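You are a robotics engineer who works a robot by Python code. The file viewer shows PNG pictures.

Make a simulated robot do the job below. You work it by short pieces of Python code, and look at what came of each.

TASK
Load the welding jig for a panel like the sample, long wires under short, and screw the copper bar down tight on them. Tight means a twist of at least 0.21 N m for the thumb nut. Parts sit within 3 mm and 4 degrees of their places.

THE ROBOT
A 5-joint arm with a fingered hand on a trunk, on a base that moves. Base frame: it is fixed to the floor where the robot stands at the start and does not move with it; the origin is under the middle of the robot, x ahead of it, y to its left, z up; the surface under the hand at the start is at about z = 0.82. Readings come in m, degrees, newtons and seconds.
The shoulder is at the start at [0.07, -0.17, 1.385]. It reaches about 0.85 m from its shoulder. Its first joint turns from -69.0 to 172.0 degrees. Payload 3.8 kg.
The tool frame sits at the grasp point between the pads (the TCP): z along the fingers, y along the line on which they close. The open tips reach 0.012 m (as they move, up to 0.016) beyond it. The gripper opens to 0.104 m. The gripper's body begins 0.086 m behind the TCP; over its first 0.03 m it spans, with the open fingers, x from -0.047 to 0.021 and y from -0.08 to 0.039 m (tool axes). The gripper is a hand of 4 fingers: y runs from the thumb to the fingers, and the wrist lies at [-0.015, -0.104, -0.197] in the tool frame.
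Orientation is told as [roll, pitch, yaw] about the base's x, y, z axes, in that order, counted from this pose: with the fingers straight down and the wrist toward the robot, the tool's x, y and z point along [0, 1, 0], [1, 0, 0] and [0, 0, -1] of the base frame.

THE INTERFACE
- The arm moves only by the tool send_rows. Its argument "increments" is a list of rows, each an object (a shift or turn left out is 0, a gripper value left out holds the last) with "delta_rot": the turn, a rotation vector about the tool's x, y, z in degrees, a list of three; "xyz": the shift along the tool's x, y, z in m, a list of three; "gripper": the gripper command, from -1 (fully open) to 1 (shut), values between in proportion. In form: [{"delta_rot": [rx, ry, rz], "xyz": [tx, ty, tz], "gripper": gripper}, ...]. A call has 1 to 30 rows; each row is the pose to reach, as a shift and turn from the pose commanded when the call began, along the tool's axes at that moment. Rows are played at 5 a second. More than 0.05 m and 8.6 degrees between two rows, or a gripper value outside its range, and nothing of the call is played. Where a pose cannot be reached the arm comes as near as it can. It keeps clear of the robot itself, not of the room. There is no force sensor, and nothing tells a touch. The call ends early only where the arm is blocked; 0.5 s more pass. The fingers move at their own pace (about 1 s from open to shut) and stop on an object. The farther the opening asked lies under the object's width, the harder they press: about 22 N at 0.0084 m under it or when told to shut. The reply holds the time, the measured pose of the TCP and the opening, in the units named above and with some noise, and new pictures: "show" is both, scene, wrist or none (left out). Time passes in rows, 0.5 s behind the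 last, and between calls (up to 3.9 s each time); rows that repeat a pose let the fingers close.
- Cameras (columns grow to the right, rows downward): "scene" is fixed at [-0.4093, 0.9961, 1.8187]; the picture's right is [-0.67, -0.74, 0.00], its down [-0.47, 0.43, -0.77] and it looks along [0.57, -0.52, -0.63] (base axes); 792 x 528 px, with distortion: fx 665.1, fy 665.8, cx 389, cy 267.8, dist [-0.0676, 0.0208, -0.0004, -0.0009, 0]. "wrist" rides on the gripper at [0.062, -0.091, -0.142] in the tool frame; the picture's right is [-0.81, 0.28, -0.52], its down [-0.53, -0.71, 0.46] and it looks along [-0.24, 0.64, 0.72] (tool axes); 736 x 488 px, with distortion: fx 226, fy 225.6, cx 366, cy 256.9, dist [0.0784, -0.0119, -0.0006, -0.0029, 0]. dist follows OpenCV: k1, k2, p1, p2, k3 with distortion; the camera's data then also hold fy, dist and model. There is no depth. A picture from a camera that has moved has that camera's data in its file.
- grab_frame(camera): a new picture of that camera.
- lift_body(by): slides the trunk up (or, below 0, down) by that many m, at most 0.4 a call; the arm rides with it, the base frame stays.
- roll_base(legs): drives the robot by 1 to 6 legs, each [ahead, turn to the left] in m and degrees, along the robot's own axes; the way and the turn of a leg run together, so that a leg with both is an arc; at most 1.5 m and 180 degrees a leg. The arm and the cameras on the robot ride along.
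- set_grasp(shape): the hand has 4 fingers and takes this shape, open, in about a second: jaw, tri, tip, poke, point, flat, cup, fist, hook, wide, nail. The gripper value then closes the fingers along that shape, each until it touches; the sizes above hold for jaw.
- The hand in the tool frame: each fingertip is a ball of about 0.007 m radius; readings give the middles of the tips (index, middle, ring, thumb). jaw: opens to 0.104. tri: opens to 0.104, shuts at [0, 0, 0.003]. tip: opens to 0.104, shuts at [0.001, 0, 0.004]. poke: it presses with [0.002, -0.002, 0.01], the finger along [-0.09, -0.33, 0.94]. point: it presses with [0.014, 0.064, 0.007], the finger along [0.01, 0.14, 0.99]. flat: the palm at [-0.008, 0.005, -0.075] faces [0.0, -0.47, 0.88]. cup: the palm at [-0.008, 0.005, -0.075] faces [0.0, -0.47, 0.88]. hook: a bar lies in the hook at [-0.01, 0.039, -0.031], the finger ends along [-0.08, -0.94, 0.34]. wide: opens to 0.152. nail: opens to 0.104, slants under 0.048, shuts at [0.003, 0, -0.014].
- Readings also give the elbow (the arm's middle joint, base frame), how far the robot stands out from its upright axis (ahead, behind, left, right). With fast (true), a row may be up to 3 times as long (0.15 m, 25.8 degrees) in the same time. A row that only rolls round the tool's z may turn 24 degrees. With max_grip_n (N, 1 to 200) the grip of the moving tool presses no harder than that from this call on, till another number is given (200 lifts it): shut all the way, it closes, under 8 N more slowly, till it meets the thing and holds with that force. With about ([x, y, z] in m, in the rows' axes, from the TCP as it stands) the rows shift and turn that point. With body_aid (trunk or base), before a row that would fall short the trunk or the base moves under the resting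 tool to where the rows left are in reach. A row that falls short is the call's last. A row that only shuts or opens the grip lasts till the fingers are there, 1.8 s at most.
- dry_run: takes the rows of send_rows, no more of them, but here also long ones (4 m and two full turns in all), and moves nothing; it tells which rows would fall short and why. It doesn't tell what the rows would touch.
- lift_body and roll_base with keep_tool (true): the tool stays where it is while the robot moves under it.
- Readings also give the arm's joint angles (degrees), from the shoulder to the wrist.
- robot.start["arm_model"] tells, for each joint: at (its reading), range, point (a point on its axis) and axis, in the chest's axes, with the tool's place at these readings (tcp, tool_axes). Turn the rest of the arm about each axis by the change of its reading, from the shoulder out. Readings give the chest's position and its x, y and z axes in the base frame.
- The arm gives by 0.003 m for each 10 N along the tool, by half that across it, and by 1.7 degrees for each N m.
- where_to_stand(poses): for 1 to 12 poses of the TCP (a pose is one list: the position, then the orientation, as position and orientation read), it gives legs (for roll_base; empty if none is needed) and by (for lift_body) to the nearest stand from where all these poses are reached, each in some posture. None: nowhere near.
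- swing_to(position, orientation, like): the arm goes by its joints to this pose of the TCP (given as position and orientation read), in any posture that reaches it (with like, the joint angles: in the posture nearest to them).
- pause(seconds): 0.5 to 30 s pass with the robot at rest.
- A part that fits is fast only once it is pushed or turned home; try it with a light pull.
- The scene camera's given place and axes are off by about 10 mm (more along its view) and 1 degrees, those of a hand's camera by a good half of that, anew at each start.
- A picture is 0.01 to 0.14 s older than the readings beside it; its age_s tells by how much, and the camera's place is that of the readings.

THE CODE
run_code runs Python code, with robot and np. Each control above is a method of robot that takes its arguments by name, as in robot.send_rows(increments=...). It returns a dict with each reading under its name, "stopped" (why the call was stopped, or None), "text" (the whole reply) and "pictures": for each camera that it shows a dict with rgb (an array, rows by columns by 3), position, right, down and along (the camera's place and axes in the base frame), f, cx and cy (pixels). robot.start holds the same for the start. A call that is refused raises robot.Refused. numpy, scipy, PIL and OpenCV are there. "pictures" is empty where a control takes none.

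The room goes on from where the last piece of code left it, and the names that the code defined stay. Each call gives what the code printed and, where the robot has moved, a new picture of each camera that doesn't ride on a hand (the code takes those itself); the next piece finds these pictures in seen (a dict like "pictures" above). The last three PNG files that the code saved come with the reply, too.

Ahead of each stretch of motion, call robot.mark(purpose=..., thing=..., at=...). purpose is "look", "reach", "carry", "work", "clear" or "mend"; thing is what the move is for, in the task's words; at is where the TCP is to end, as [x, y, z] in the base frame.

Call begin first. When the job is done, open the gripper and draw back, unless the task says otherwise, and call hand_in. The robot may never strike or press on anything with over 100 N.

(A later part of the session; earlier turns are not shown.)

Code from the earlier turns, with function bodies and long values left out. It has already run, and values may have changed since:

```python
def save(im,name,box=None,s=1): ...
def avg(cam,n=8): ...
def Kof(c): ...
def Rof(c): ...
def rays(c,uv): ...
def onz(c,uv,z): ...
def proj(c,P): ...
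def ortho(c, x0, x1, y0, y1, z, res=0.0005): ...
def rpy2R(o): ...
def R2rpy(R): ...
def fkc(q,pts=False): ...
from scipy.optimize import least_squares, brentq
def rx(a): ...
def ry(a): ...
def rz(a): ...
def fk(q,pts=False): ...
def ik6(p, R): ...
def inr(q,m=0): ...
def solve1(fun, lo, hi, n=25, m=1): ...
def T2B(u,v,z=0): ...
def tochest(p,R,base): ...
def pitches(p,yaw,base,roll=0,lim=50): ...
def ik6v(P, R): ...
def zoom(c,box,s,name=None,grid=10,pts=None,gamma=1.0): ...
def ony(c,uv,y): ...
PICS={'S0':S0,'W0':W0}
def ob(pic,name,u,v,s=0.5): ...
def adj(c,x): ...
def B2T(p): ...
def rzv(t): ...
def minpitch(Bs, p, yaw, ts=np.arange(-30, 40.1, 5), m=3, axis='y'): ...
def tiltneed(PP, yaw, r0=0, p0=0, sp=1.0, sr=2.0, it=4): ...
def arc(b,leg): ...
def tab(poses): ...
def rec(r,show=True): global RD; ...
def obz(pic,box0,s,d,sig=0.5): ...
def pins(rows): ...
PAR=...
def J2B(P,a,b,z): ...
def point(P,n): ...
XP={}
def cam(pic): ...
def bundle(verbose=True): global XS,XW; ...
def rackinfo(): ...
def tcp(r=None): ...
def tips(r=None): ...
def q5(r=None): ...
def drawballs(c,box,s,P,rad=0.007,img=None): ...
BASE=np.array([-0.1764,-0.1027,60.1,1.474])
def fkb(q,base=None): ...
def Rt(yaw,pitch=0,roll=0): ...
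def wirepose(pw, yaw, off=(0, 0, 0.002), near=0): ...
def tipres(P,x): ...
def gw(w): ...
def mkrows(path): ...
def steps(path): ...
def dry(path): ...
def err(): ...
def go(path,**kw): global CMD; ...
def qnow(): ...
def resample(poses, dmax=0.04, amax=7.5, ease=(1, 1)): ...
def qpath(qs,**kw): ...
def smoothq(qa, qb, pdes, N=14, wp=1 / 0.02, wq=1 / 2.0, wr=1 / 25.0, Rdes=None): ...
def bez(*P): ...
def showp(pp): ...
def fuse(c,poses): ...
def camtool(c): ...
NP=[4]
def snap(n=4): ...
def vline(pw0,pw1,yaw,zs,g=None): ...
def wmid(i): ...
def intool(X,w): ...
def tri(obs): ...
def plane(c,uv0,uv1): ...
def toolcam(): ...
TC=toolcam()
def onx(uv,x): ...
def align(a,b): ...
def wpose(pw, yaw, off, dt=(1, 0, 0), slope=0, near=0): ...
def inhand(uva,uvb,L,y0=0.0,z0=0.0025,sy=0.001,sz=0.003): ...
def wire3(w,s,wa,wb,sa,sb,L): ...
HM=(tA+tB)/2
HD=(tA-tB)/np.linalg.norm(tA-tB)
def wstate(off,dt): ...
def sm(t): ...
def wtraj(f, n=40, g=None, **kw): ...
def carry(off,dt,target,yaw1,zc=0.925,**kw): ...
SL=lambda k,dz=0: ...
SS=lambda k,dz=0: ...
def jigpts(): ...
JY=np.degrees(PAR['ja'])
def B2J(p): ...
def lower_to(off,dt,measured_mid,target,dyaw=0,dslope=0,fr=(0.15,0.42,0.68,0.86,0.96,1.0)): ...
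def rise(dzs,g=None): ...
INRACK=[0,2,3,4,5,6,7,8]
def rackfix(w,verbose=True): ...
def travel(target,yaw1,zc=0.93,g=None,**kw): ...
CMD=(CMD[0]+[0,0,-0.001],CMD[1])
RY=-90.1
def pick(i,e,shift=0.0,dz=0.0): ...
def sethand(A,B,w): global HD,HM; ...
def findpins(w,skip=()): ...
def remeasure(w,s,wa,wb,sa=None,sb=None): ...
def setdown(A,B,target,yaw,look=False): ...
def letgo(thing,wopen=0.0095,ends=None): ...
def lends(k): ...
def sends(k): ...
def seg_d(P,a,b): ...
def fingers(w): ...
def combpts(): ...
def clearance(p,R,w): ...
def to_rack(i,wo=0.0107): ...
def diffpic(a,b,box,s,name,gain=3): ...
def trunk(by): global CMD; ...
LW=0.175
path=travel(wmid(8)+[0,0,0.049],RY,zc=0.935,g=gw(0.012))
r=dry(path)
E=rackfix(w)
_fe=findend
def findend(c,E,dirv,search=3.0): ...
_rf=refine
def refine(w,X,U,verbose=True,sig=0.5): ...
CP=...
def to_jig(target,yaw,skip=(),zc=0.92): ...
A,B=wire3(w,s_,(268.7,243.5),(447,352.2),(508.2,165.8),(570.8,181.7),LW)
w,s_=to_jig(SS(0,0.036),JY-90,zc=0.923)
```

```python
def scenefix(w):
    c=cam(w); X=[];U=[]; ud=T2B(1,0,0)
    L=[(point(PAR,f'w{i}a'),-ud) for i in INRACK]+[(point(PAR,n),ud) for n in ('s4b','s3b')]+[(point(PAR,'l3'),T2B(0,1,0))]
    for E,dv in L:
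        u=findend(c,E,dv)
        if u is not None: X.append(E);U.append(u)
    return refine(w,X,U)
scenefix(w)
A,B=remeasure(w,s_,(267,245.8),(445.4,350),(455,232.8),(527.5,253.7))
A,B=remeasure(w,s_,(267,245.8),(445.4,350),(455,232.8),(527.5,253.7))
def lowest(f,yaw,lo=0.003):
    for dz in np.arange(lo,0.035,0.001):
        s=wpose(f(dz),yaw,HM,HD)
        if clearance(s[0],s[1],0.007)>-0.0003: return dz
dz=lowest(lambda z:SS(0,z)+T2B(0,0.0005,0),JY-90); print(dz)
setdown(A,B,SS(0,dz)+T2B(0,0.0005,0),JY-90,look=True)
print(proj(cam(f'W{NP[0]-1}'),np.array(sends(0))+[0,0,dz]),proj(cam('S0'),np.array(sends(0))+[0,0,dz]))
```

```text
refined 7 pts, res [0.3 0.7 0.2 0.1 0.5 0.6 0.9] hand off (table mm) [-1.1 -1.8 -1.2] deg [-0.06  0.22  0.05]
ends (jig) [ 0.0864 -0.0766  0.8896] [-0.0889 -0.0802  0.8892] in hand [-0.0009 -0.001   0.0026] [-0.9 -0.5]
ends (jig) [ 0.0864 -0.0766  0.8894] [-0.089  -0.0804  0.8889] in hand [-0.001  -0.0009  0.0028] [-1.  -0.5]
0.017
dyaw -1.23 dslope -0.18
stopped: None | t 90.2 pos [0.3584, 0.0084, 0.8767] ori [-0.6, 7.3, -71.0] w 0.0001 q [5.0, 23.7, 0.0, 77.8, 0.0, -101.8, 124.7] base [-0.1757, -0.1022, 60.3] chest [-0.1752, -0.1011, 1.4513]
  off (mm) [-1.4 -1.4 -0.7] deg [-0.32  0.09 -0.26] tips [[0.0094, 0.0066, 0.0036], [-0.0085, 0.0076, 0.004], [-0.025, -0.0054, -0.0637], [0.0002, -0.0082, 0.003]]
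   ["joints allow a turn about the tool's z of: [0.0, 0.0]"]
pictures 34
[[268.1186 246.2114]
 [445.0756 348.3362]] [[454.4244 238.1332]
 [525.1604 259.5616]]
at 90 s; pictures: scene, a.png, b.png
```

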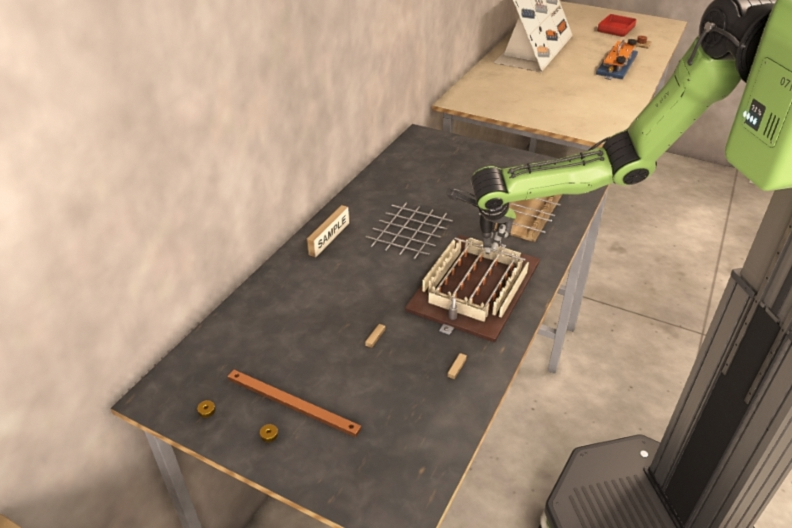

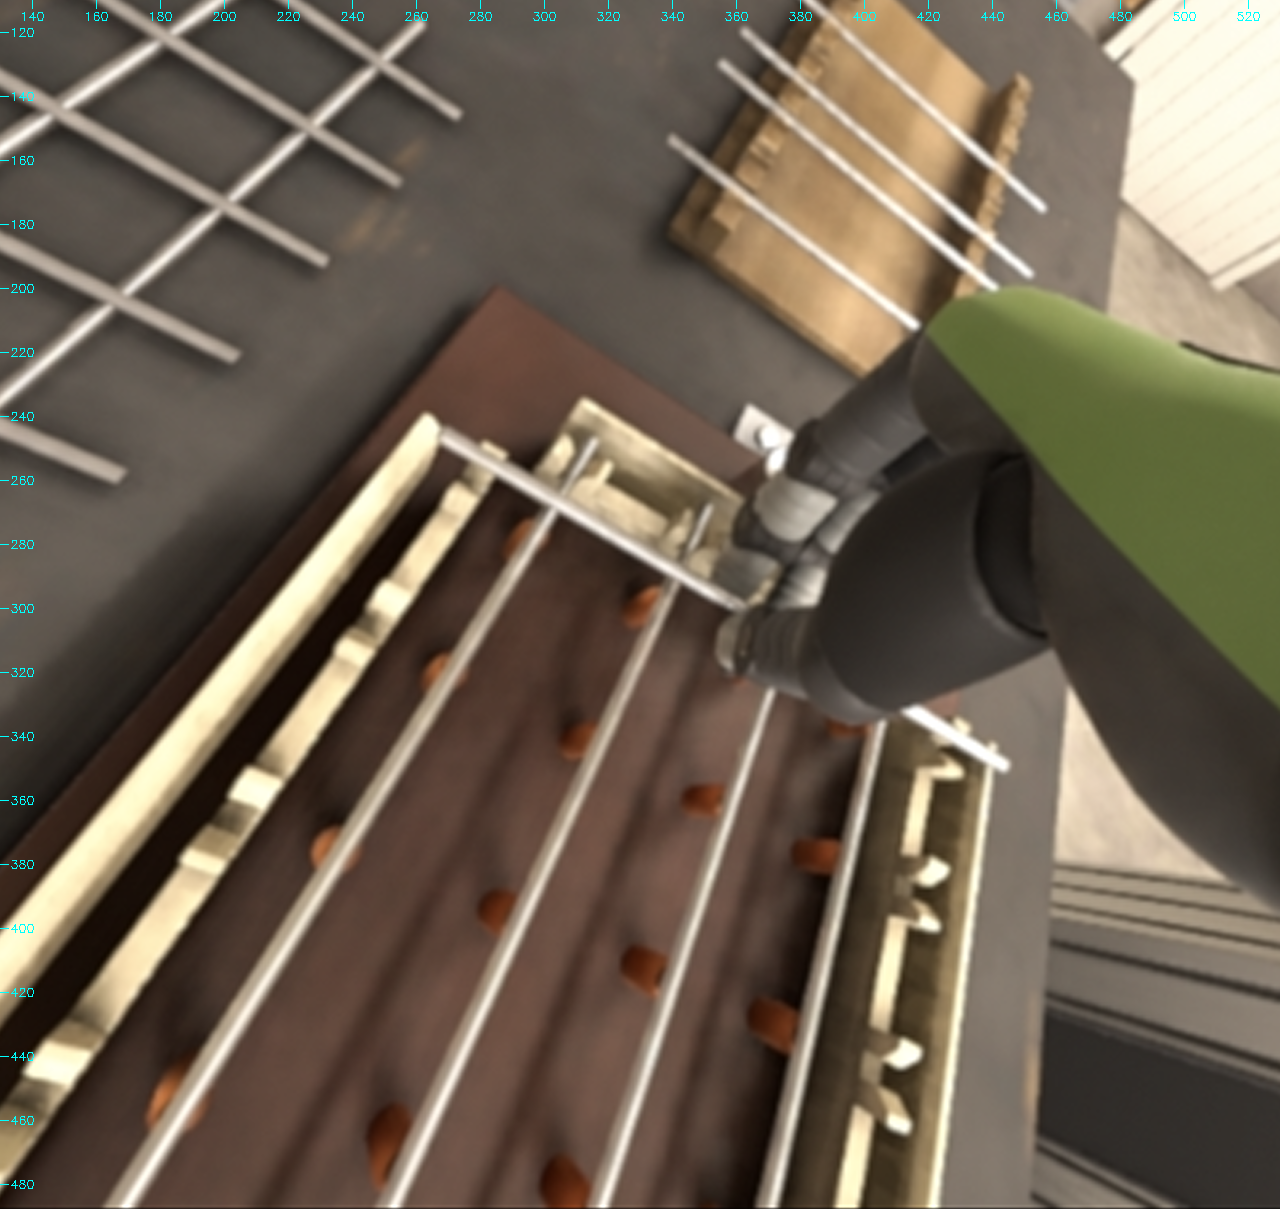

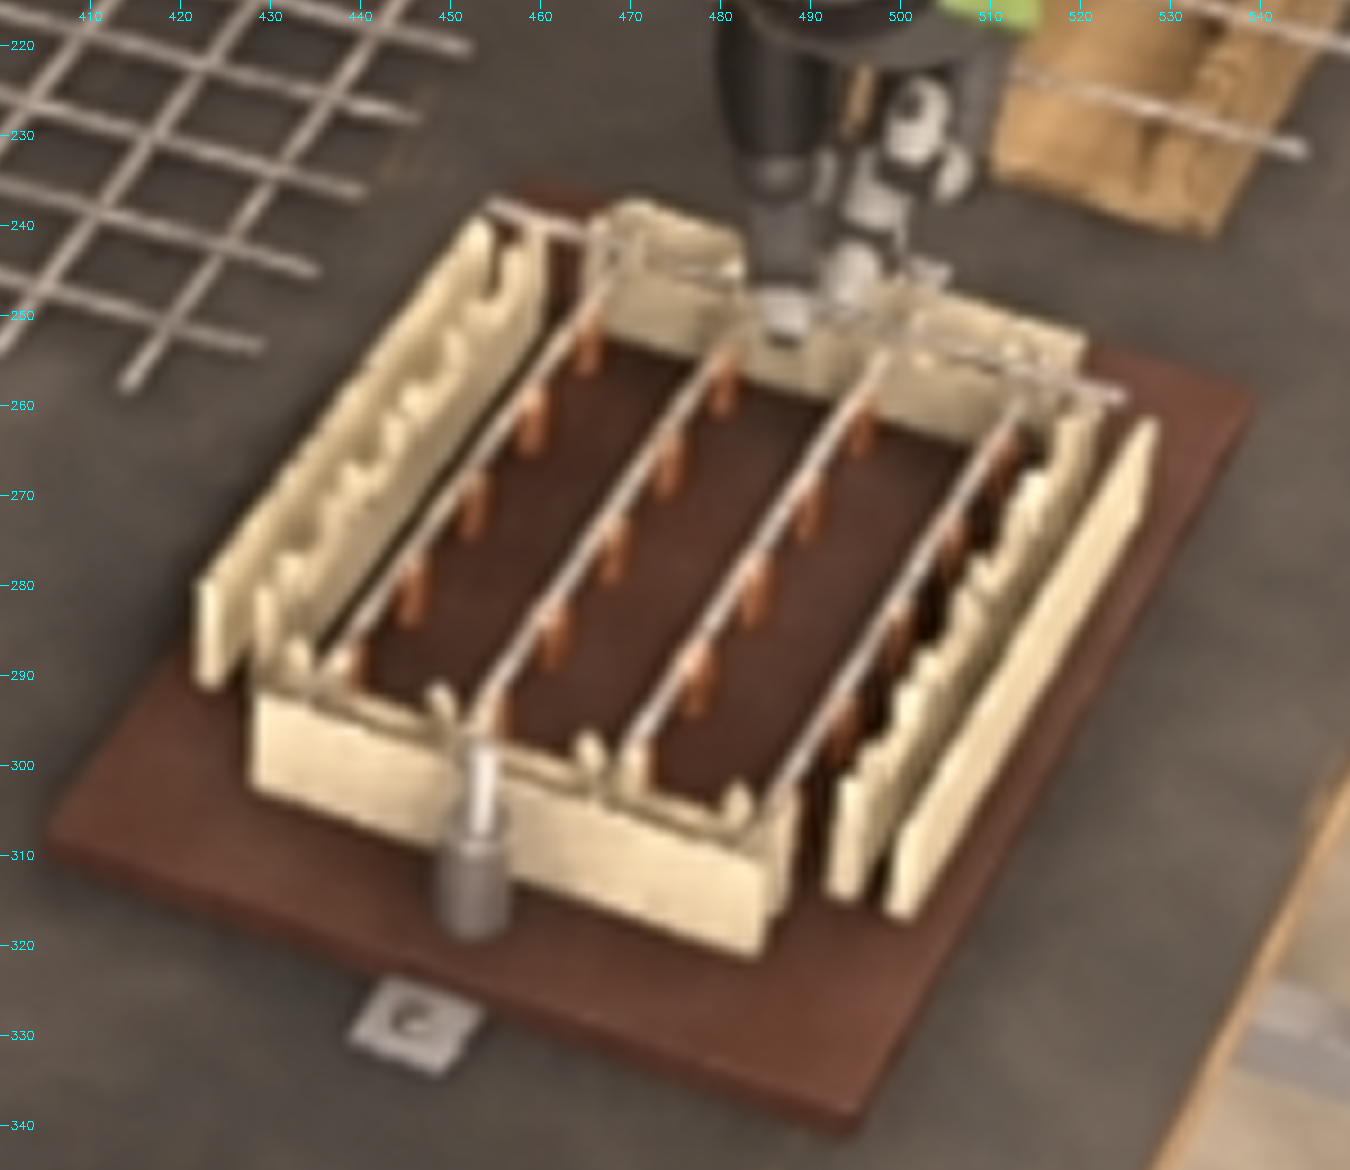

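```python
w,s_=letgo('short wire',wopen=0.0075,ends=sends(0))
```

```text
stopped: None | t 92.2 pos [0.3579, 0.0073, 0.909] ori [-0.3, 5.8, -70.8] w 0.005 q [4.4, 25.1, 0.0, 84.4, 0.0, -108.4, 124.5] base [-0.1758, -0.1022, 60.3] chest [-0.1753, -0.1012, 1.4513]
  off (mm) [-1.9 -2.5 -0.4] deg [-0.26 -0.2  -0.1 ] tips [[0.0092, 0.0109, 0.0044], [-0.0095, 0.0114, 0.0038], [-0.0249, -0.0073, -0.0558], [-0.0002, -0.0113, 0.0026]]
   ["joints allow a turn about the tool's z of: [0.0, 0.0]"]
pictures 35
at 92 s; pictures: scene, a.png, b.png
```

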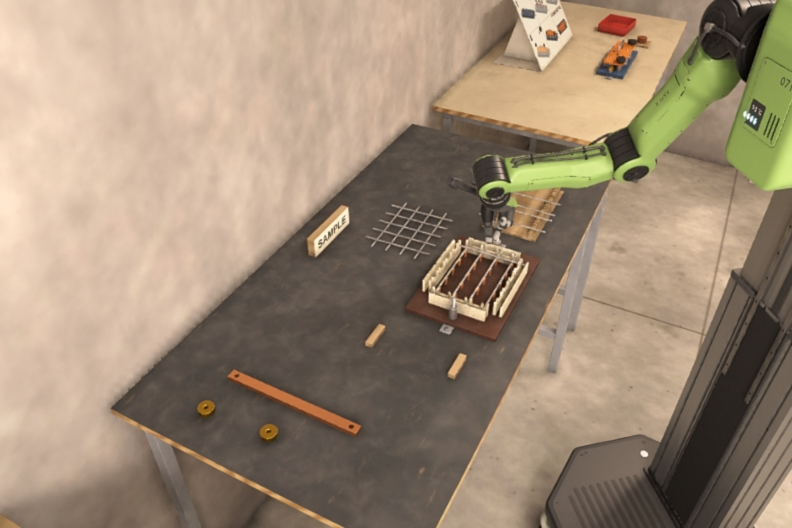

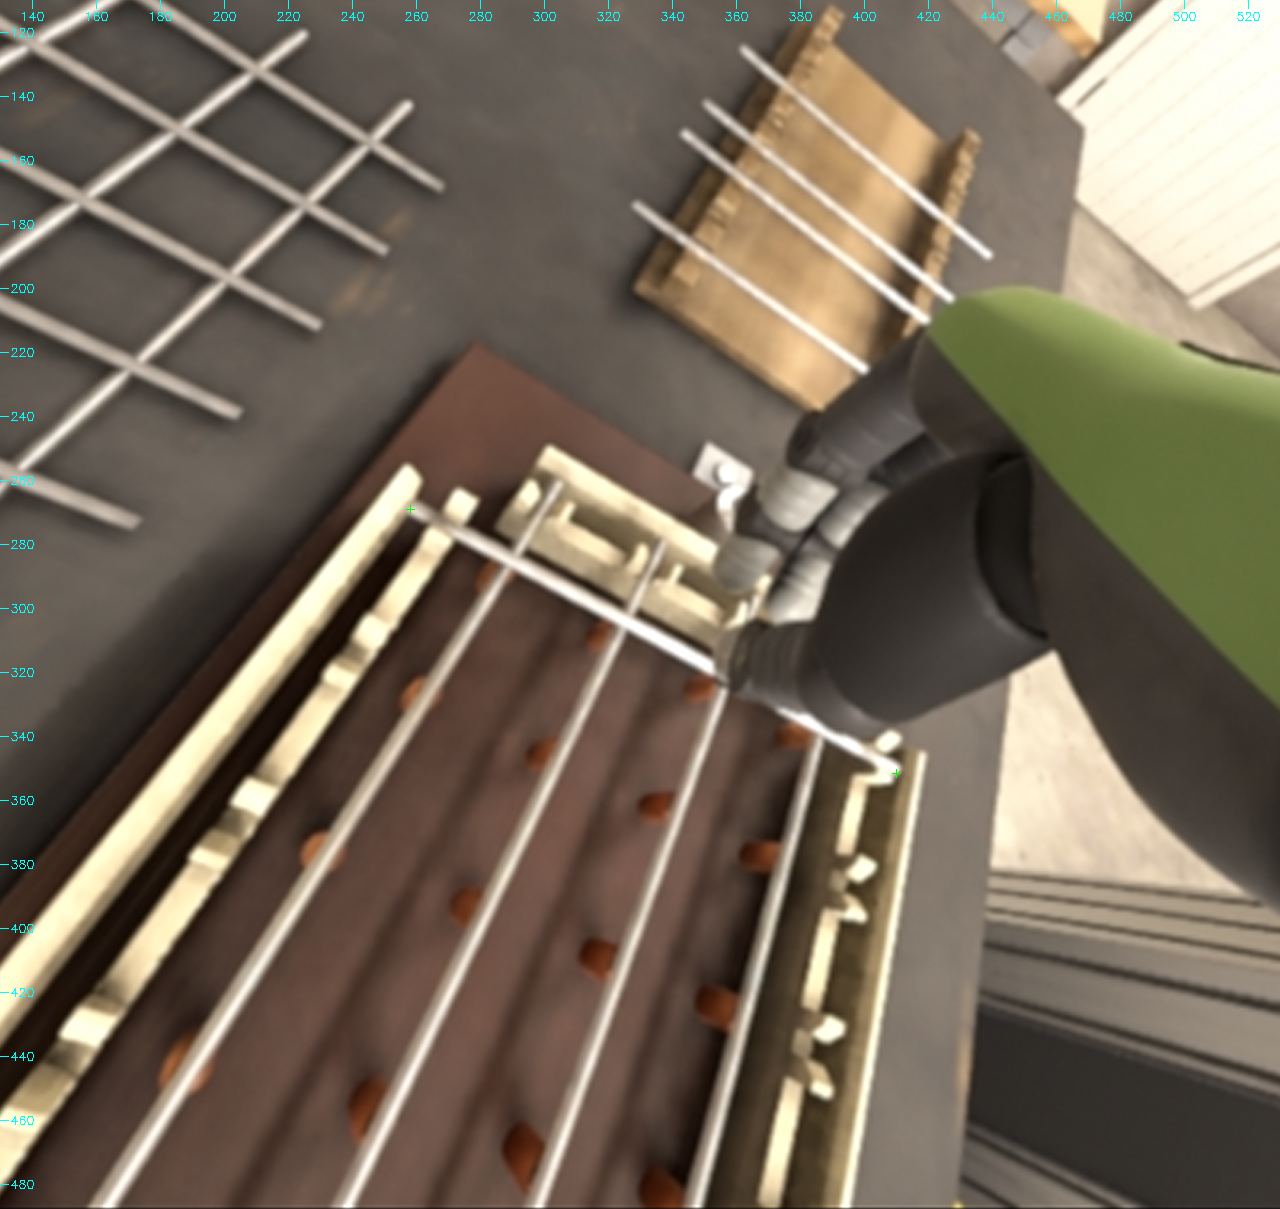

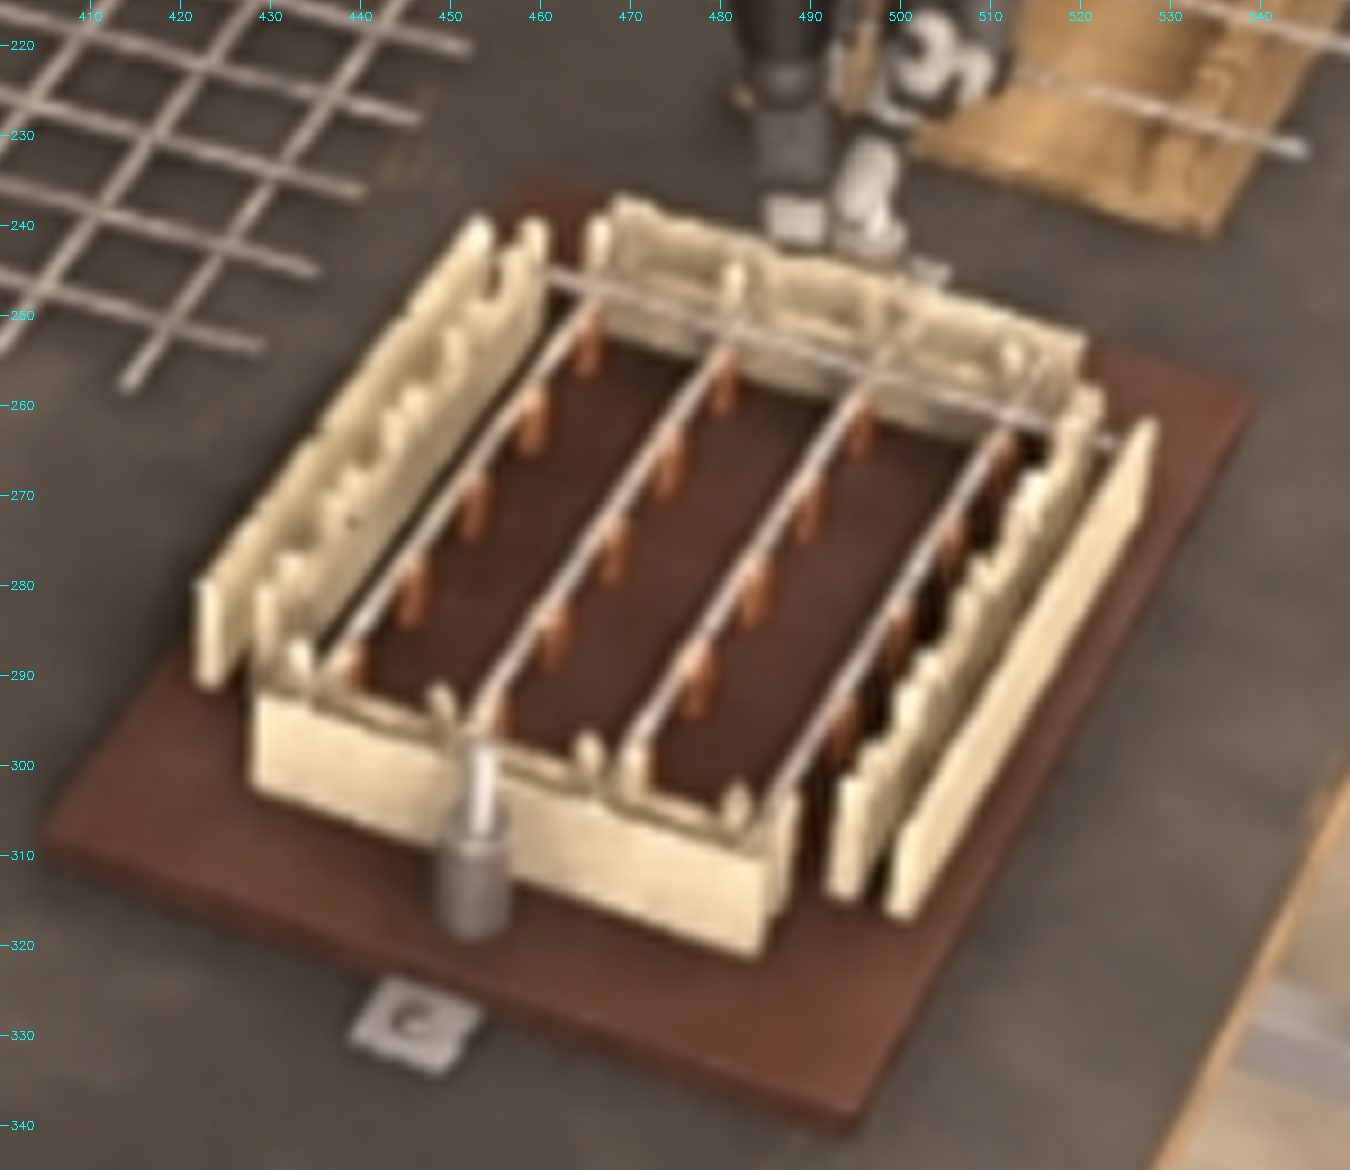

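```python
CMD=(CMD[0]+[-0.0009,-0.0014,0],CMD[1])
def to_rack(i,wo=0.0107):
    robot.mark(purpose='reach',thing='short wire',at=wmid(i).tolist())
    path=travel(wmid(i)+[0,0,0.024],RY,zc=0.92,g=gw(wo)); r=dry(path)
    assert 'would fall short' not in r
    pr=[CMD]+path; cl=min(clearance(a[0]+(b[0]-a[0])*t,b[1],0.011) for a,b in zip(pr[:-1],pr[1:]) for t in (0.33,0.66,1)); print('least clearance',round(cl,4)); assert cl>0.008
    go(path); w,s=snap(4); return rackfix(w)
def autohand(w):
    global HM,HD
    c=dict(TC); c['rgb']=PICS[w]['rgb']; x=np.array([1.,0,0]); m=np.array([0,-0.0005,0.002])
    ua=findend(c,m+x*LW/2,-x,7); ub=findend(c,m-x*LW/2,x,5); print('ends px',ua,ub)
    tA,tB=inhand(ua,ub,LW,y0=-0.0005,z0=0.002); HM=(tA+tB)/2; HD=(tA-tB)/np.linalg.norm(tA-tB); print('in hand',HM,np.degrees(np.arcsin(HD[1:])).round(1))
    assert np.abs(HM-m).max()<0.004 and HD[0]>0.99
E=to_rack(5); assert np.linalg.norm(E)<0.003
DEST=SS(1,0.004)
w,s_=pick(5,E)
autohand(w)
```

```text
10 rows, max step [0.0378 3.9407] every row is in reach
least clearance 0.0245
stopped: None | t 94.8 pos [0.4596, -0.2666, 0.8723] ori [0.2, -15.8, -69.5] w 0.0087 q [-10.4, 41.9, 0.0, 61.0, 0.0, -84.0, 124.6] base [-0.1757, -0.1022, 60.3] chest [-0.1754, -0.1014, 1.4513]
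  off (mm) [-1.4  0.8 -0. ] deg [ 0.13 -0.16  0.05] tips [[0.0091, 0.013, 0.0053], [-0.0088, 0.0127, 0.0034], [-0.0249, -0.0073, -0.0558], [-0.0001, -0.0127, 0.0037]]
   ["joints allow a turn about the tool's z of: [0.0, 0.0]"]
pictures 36
refined 6 pts, res [0.7 0.8 0.6 0.7 0.4 0.6] hand off (table mm) [0.9 1.6 1.5] deg [-0.04 -0.16  0.09]
stopped: None | t 97.2 pos [0.4612, -0.2688, 0.8479] ori [-0.2, -13.1, -69.6] w 0.0 q [-7.3, 40.2, 0.0, 53.3, 0.0, -77.2, 123.4] base [-0.1757, -0.1022, 60.3] chest [-0.1751, -0.1013, 1.4513]
  off (mm) [0.4 0.5 1.1] deg [-0.04  0.19 -0.15] tips [[0.0081, 0.003, 0.0041], [-0.0083, 0.0044, 0.0026], [-0.0244, -0.007, -0.0623], [0.0008, -0.0054, 0.0016]]
   ["joints allow a turn about the tool's z of: [0.0, 0.0]"]
stopped: None | t 98.7 pos [0.4598, -0.269, 0.871] ori [-0.2, -16.1, -69.4] w 0.0 q [-10.2, 41.9, 0.0, 60.2, 0.0, -83.6, 124.3] base [-0.1757, -0.1022, 60.3] chest [-0.1751, -0.1013, 1.4513]
  off (mm) [-0.9  0.2 -1.8] deg [-0.11  0.16  0.04] tips [[0.0081, 0.003, 0.0041], [-0.0083, 0.0044, 0.0026], [-0.0242, -0.0049, -0.0638], [0.0008, -0.0054, 0.0016]]
   ["joints allow a turn about the tool's z of: [0.0, 0.0]"]
pictures 37
refined 3 pts, res [0.5 0.8 0.2] hand off (table mm) [ 0.7  0.  -0.5] deg [-0.06  0.23 -0.01]
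ends px None None
Traceback (most recent call last):
  File "code62", line 18, in <module>
    autohand(w)
    ~~~~~~~~^^^
  File "code62", line 13, in autohand
    tA,tB=inhand(ua,ub,LW,y0=-0.0005,z0=0.002); HM=(tA+tB)/2; HD=(tA-tB)/np.linalg.norm(tA-tB); print('in hand',HM,np.degrees(np.arcsin(HD[1:])).round(1))
          ~~~~~~^^^^^^^^^^^^^^^^^^^^^^^^^^^^^^
  File "code34", line 7, in inhand
    t=least_squares(f,[0.19,0.23],x_scale=0.01).x; return o+d[0]*t[0],o+d[1]*t[1]
      ~~~~~~~~~~~~~^^^^^^^^^^^^^^^^^^^^^^^^^^^^
  File "code34", line 5, in f
    A,B=o+d[0]*t[0],o+d[1]*t[1]; m=A+(B-A)*(A[0]/(A[0]-B[0]))
                      ~^^^
IndexError: index 1 is out of bounds for axis 0 with size 1
at 99 s; pictures: scene, a.png, b.png
```

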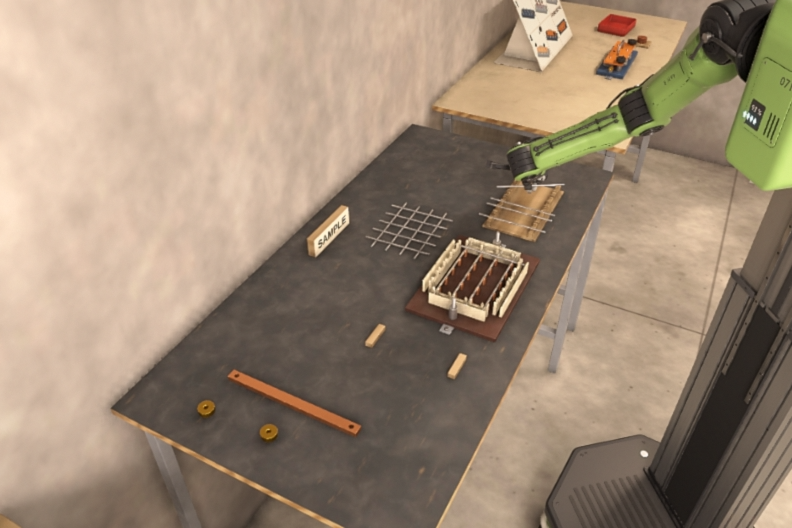

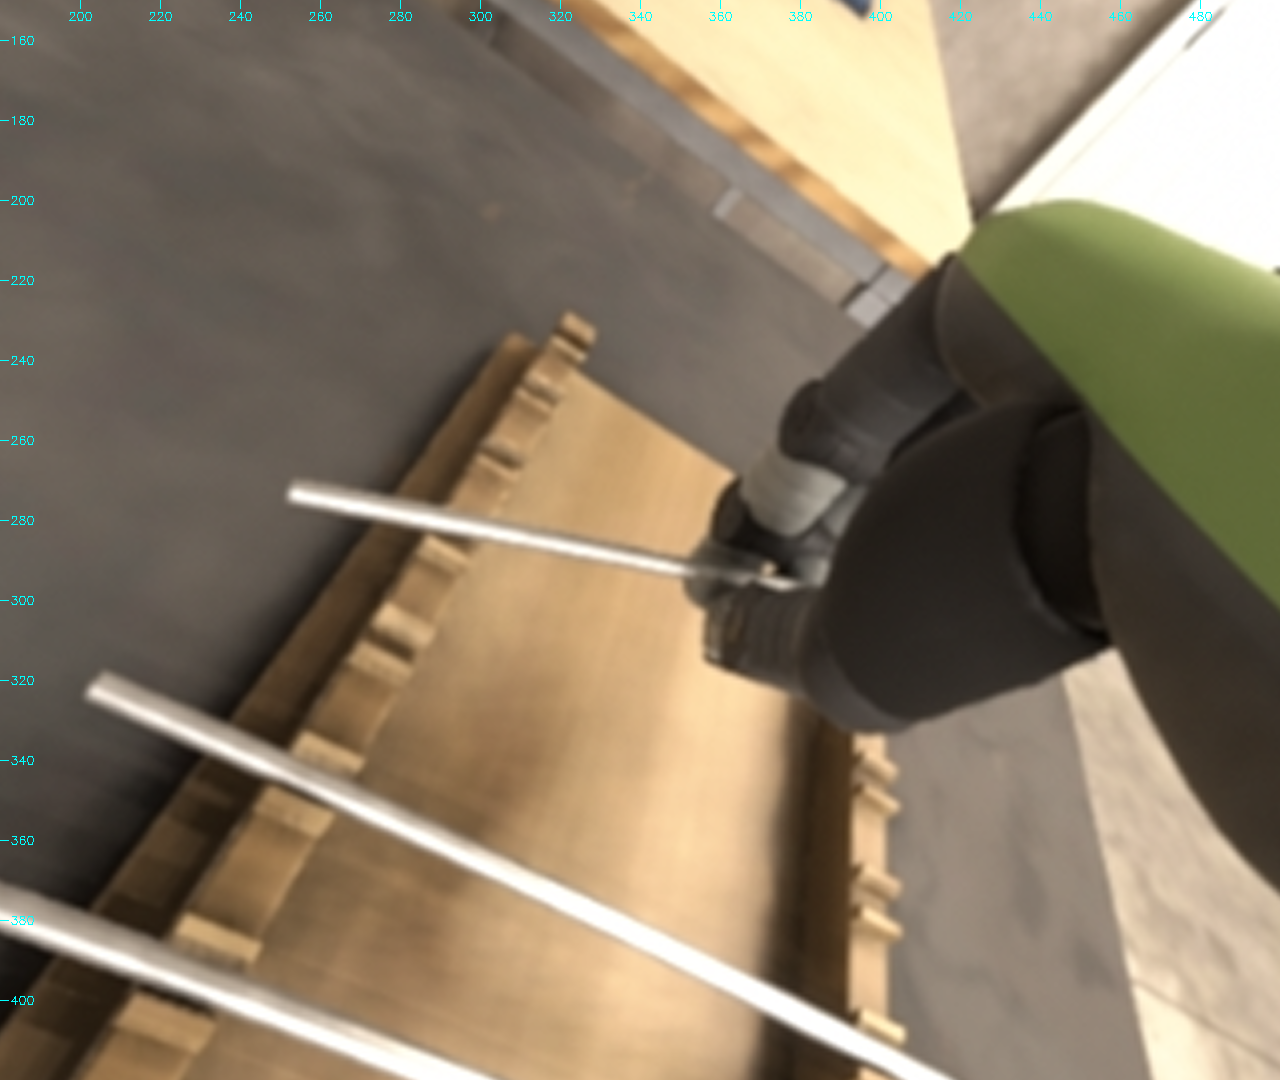

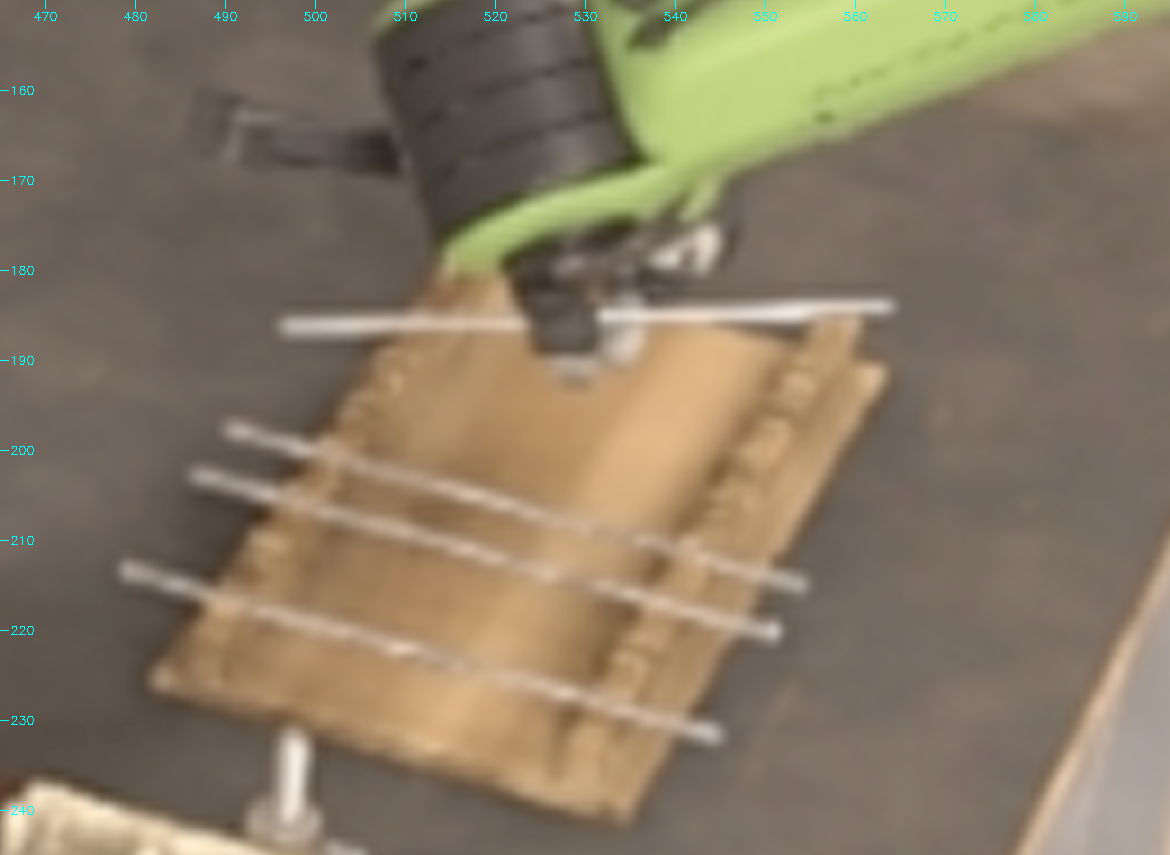

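```python
def wire3b(w,s,wa,wline,sa,sb,wb=None,x0=None):
    cw,cs=cam(w),cam(s); p,R=camtool(adj(PICS[w],XP.get(w,np.zeros(6)))); r=rays(cw,[wline])[0]
    def f(x):
        A,B=x[:3],x[3:]; n=np.cross(A-cw['position'],B-cw['position']); n/=np.linalg.norm(n)
        out=[(proj(cw,A)[0]-wa)/0.4,[n@r*226/0.4],[(np.linalg.norm(A-B)-LW)/0.0005]]
        if sa is not None: out.append((proj(cs,A)[0]-sa)/0.3)
        if sb is not None: out.append((proj(cs,B)[0]-sb)/0.3)
        if wb is not None: out.append((proj(cw,B)[0]-wb)/0.5)
        return np.concatenate(out)
    if x0 is None: x0=np.r_[p+R@[0.085,-0.02,0],p+R@[-0.085,0.02,-0.01]]
    sol=least_squares(f,x0,x_scale=0.01); x=sol.x; A,B=x[:3],x[3:]; sethand(A,B,w)
    print('world',B2T(A),B2T(B),'sd',np.sqrt(np.diag(np.linalg.inv(sol.jac.T@sol.jac))),'cost',round(sol.cost,1),'in hand',HM,np.degrees(np.arcsin(HD[1:])).round(1)); return A,B
A,B=wire3b('W37','S37',(252,272.8),(380,295.8),(496,186.2),(564.3,183.9))
print(wstate(HM,HD))
```

```text
world [ 0.42   -0.3867  0.8679] [ 0.2563 -0.4456  0.8896] sd [0.0009 0.0015 0.0019 0.0013 0.002  0.0021] cost 0.8 in hand [ 0.0009  0.0038 -0.0056] [-21.    1.2]
(array([ 0.4623, -0.2709,  0.8792]), np.float64(-70.18789019962902), np.float64(-6.8825547837020045))
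at 99 s; pictures: none, as the robot has not moved
```

```python
robot.mark(purpose='mend',thing='short wire',at=wmid(5).tolist())
pw,y0,s0=wstate(HM,HD); e=(A+B)/2-pw; tg=wmid(5)+[0,0,0.001]-e
def f(t):
    h=sm(t*1.35); return (pw+(tg-pw)*[h,h,sm(t)**1.5*0.75],y0+(RY-y0)*h,HM,HD,s0*(1-h))
path=wtraj(f,n=20,amax=4.5); showp(path); r=dry(path); assert 'would fall short' not in r
go(path)
w,s_=snap(4); rackfix(w)
zoom(PICS[w],(180,150,500,420),4,'a.png',20,proj(cam(w),[point(PAR,'w5a'),point(PAR,'w5b')])); zoom(PICS[s_],(465,150,595,245),9,'b.png',10,proj(cam(s_),[point(PAR,'w5a'),point(PAR,'w5b')]),gamma=0.8)
```

```text
[ 0.3366 -0.4139  0.8726] [  1. -16. -92.] None
[ 0.3368 -0.4134  0.8717] [  2. -16. -95.] None
[ 0.337  -0.4128  0.8697] [  3. -16. -99.] None
[ 0.3371 -0.4123  0.867 ] [   5.  -16. -104.] None
[ 0.3373 -0.4117  0.8631] [   6.  -16. -108.] None
[ 0.3374 -0.4113  0.8585] [   7.  -15. -111.] None
[ 0.3374 -0.4111  0.8495] [   7.  -14. -112.] None
7 rows, max step [0.009  4.1439] every row is in reach
stopped: None | t 100.6 pos [0.4616, -0.2654, 0.8487] ori [6.8, -14.1, -91.1] w 0.0 q [4.2, 38.4, 0.0, 39.0, 0.0, -81.7, 136.0] base [-0.1758, -0.1022, 60.3] chest [-0.1774, -0.101, 1.4502]
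  off (mm) [ 1.1  0.7 -0.8] deg [0.17 0.12 0.05] tips [[0.0081, 0.003, 0.0041], [-0.0083, 0.0044, 0.0026], [-0.0242, -0.0049, -0.0638], [0.0008, -0.0054, 0.0016]]
   ["joints allow a turn about the tool's z of: [10.0, 0.0]"]
pictures 38
refined 4 pts, res [0.4 0.9 1.1 0.5] hand off (table mm) [ 1.3  0.9 -0.2] deg [ 0.24  0.06 -0.03]
at 101 s; pictures: scene, a.png, b.png
```

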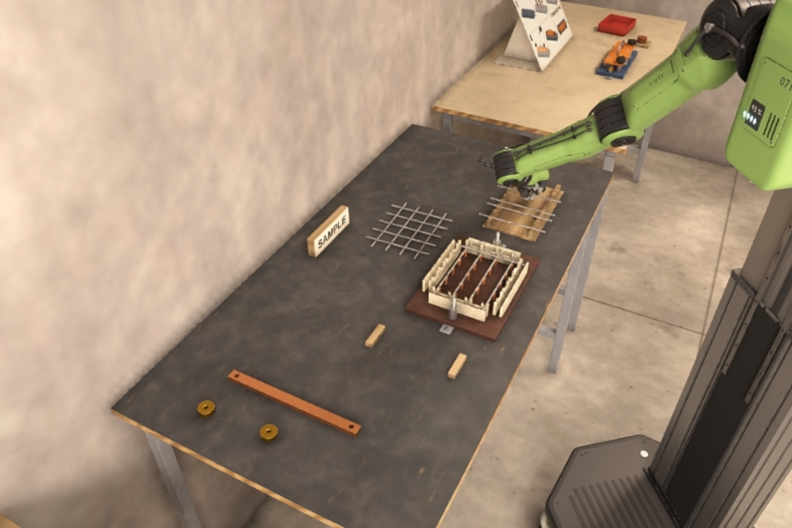

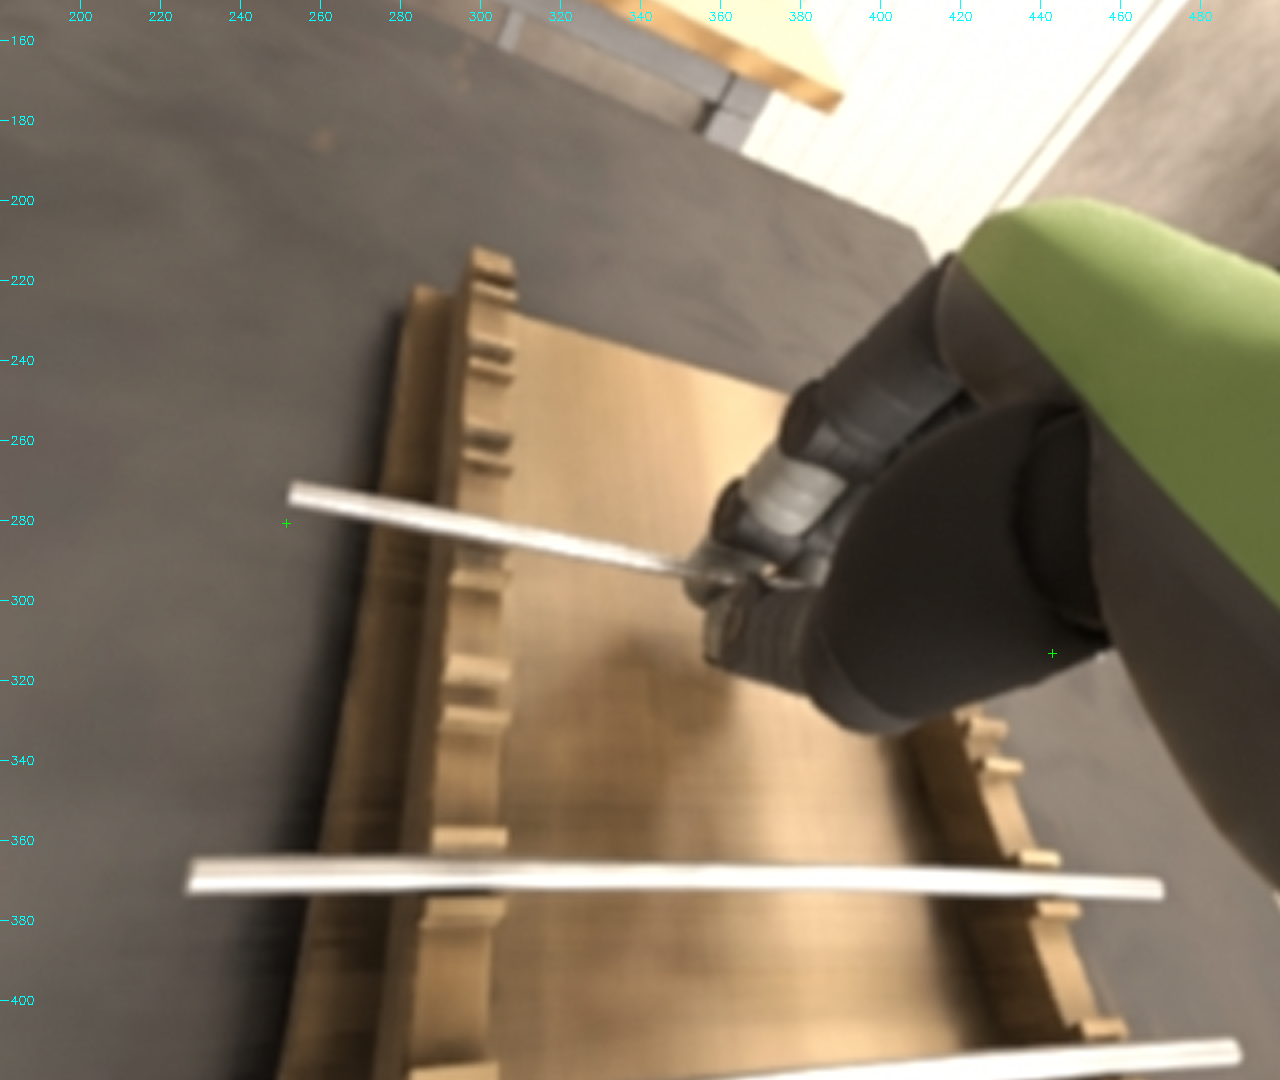

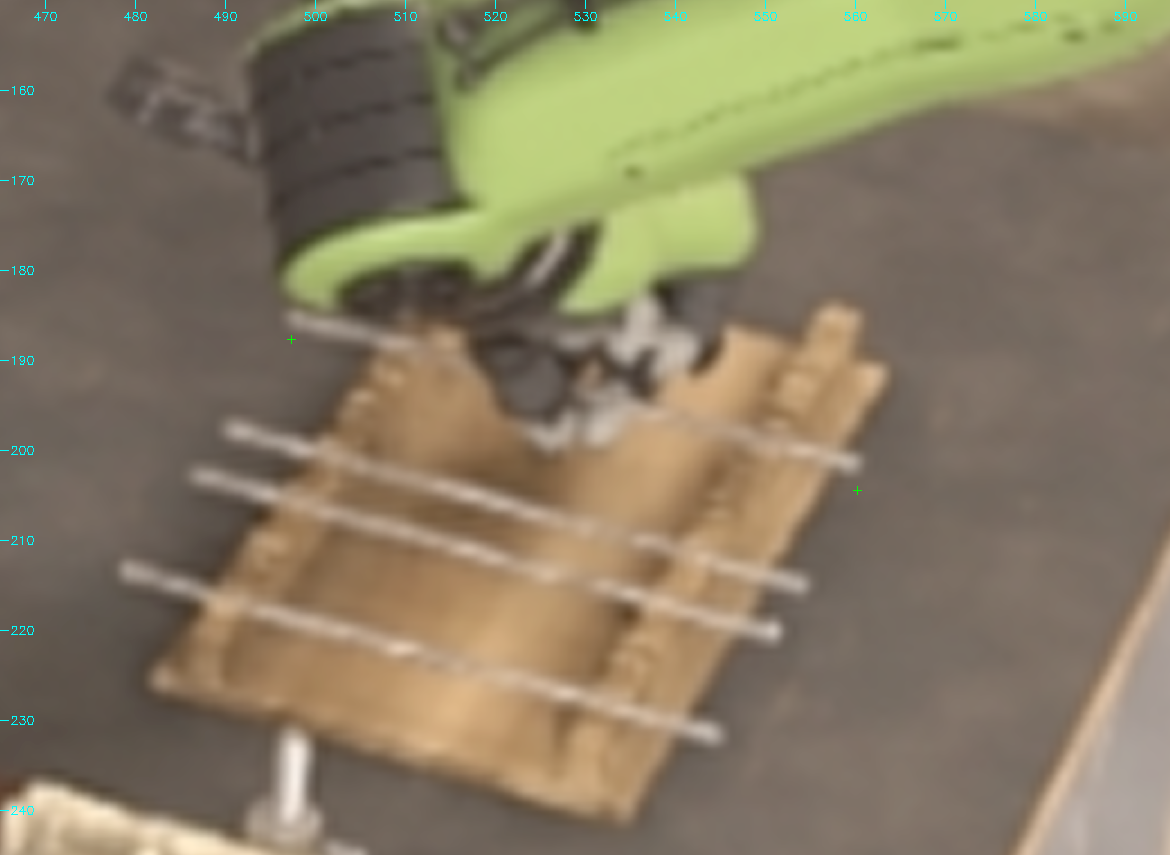

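```python
OFF=np.array([0,0.0,0.003])
E=rackfix('W38'); pw,y0,s0=wstate(HM,HD); tg=wmid(5)+[0,0,0.0005]-E
path=[(s[0],s[1],None) for s in [wpose(pw+(tg-pw)*t,RY,HM,HD) for t in (0.45,0.85,1.0)]]
path.append((path[-1][0],path[-1][1],gw(0.008)))
x=np.array([1.,0,0])
for t,up,g in [(0.25,0.0,0.013),(0.5,0.05,0.013),(0.75,0.25,0.013),(1.0,0.6,0.013),(1.0,0.95,0.013),(1.0,1.0,0.013)]:
    off=HM+(OFF-HM)*[t,t,up]; dt=HD+(x-HD)*t; s=wpose(wmid(5)-E,RY,off,dt/np.linalg.norm(dt)); path.append((s[0],s[1],gw(g)))
showp(path); r=dry(path); assert 'would fall short' not in r
go(path)
INRACK.append(5); w,s_=snap(4); E=rackfix(w)
zoom(PICS[w],(180,150,500,420),4,'a.png',20,proj(cam(w),[point(PAR,'w5a'),point(PAR,'w5b')])); zoom(PICS[s_],(465,150,595,245),9,'b.png',10,proj(cam(s_),[point(PAR,'w5a'),point(PAR,'w5b')]),gamma=0.8)
print(intool([point(PAR,'w5a'),point(PAR,'w5b')],w))
```

```text
refined 4 pts, res [0.5 0.9 1.1 0.5] hand off (table mm) [ 1.3  0.9 -0.3] deg [ 0.24  0.06 -0.03]
[ 0.3372 -0.4114  0.8457] [   7.  -14. -112.] None
[ 0.3369 -0.4117  0.8423] [   7.  -13. -112.] None
[ 0.3368 -0.4118  0.841 ] [   7.  -13. -112.] None
[ 0.3368 -0.4118  0.841 ] [   7.  -13. -112.] 0.8461538461538461
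[ 0.3364 -0.4127  0.8408] [   5.  -13. -106.] 0.75
[ 0.3361 -0.4135  0.8415] [   3.  -13. -101.] 0.75
[ 0.3361 -0.414   0.8434] [  2. -13. -95.] 0.75
[ 0.3362 -0.4143  0.8465] [  0. -13. -90.] 0.75
[ 0.3362 -0.4136  0.8494] [  0. -13. -90.] 0.75
[ 0.3362 -0.4135  0.8499] [  0. -13. -90.] 0.75
10 rows, max step [0.0038 5.3166] every row is in reach
stopped: None | t 103.5 pos [0.4607, -0.269, 0.8494] ori [0.0, -13.2, -69.5] w 0.0139 q [-7.5, 40.3, 0.0, 53.7, 0.0, -77.5, 123.5] base [-0.1757, -0.1021, 60.3] chest [-0.1764, -0.1022, 1.451]
  off (mm) [ 0.5 -0.2 -0.5] deg [0.25 0.09 0.  ] tips [[0.0083, 0.0132, 0.0041], [-0.0087, 0.0145, 0.0033], [-0.0249, -0.0085, -0.0558], [0.0001, -0.0151, 0.0032]]
   ["joints allow a turn about the tool's z of: [0.0, 0.0]"]
pictures 39
refined 5 pts, res [0.5 1.  1.  0.7 0.9] hand off (table mm) [ 1.3  0.8 -0. ] deg [ 0.24 -0.04 -0.02]
[[ 0.0872 -0.0002  0.0033]
 [-0.0871 -0.0001  0.0031]]
at 103 s; pictures: scene, a.png, b.png
```

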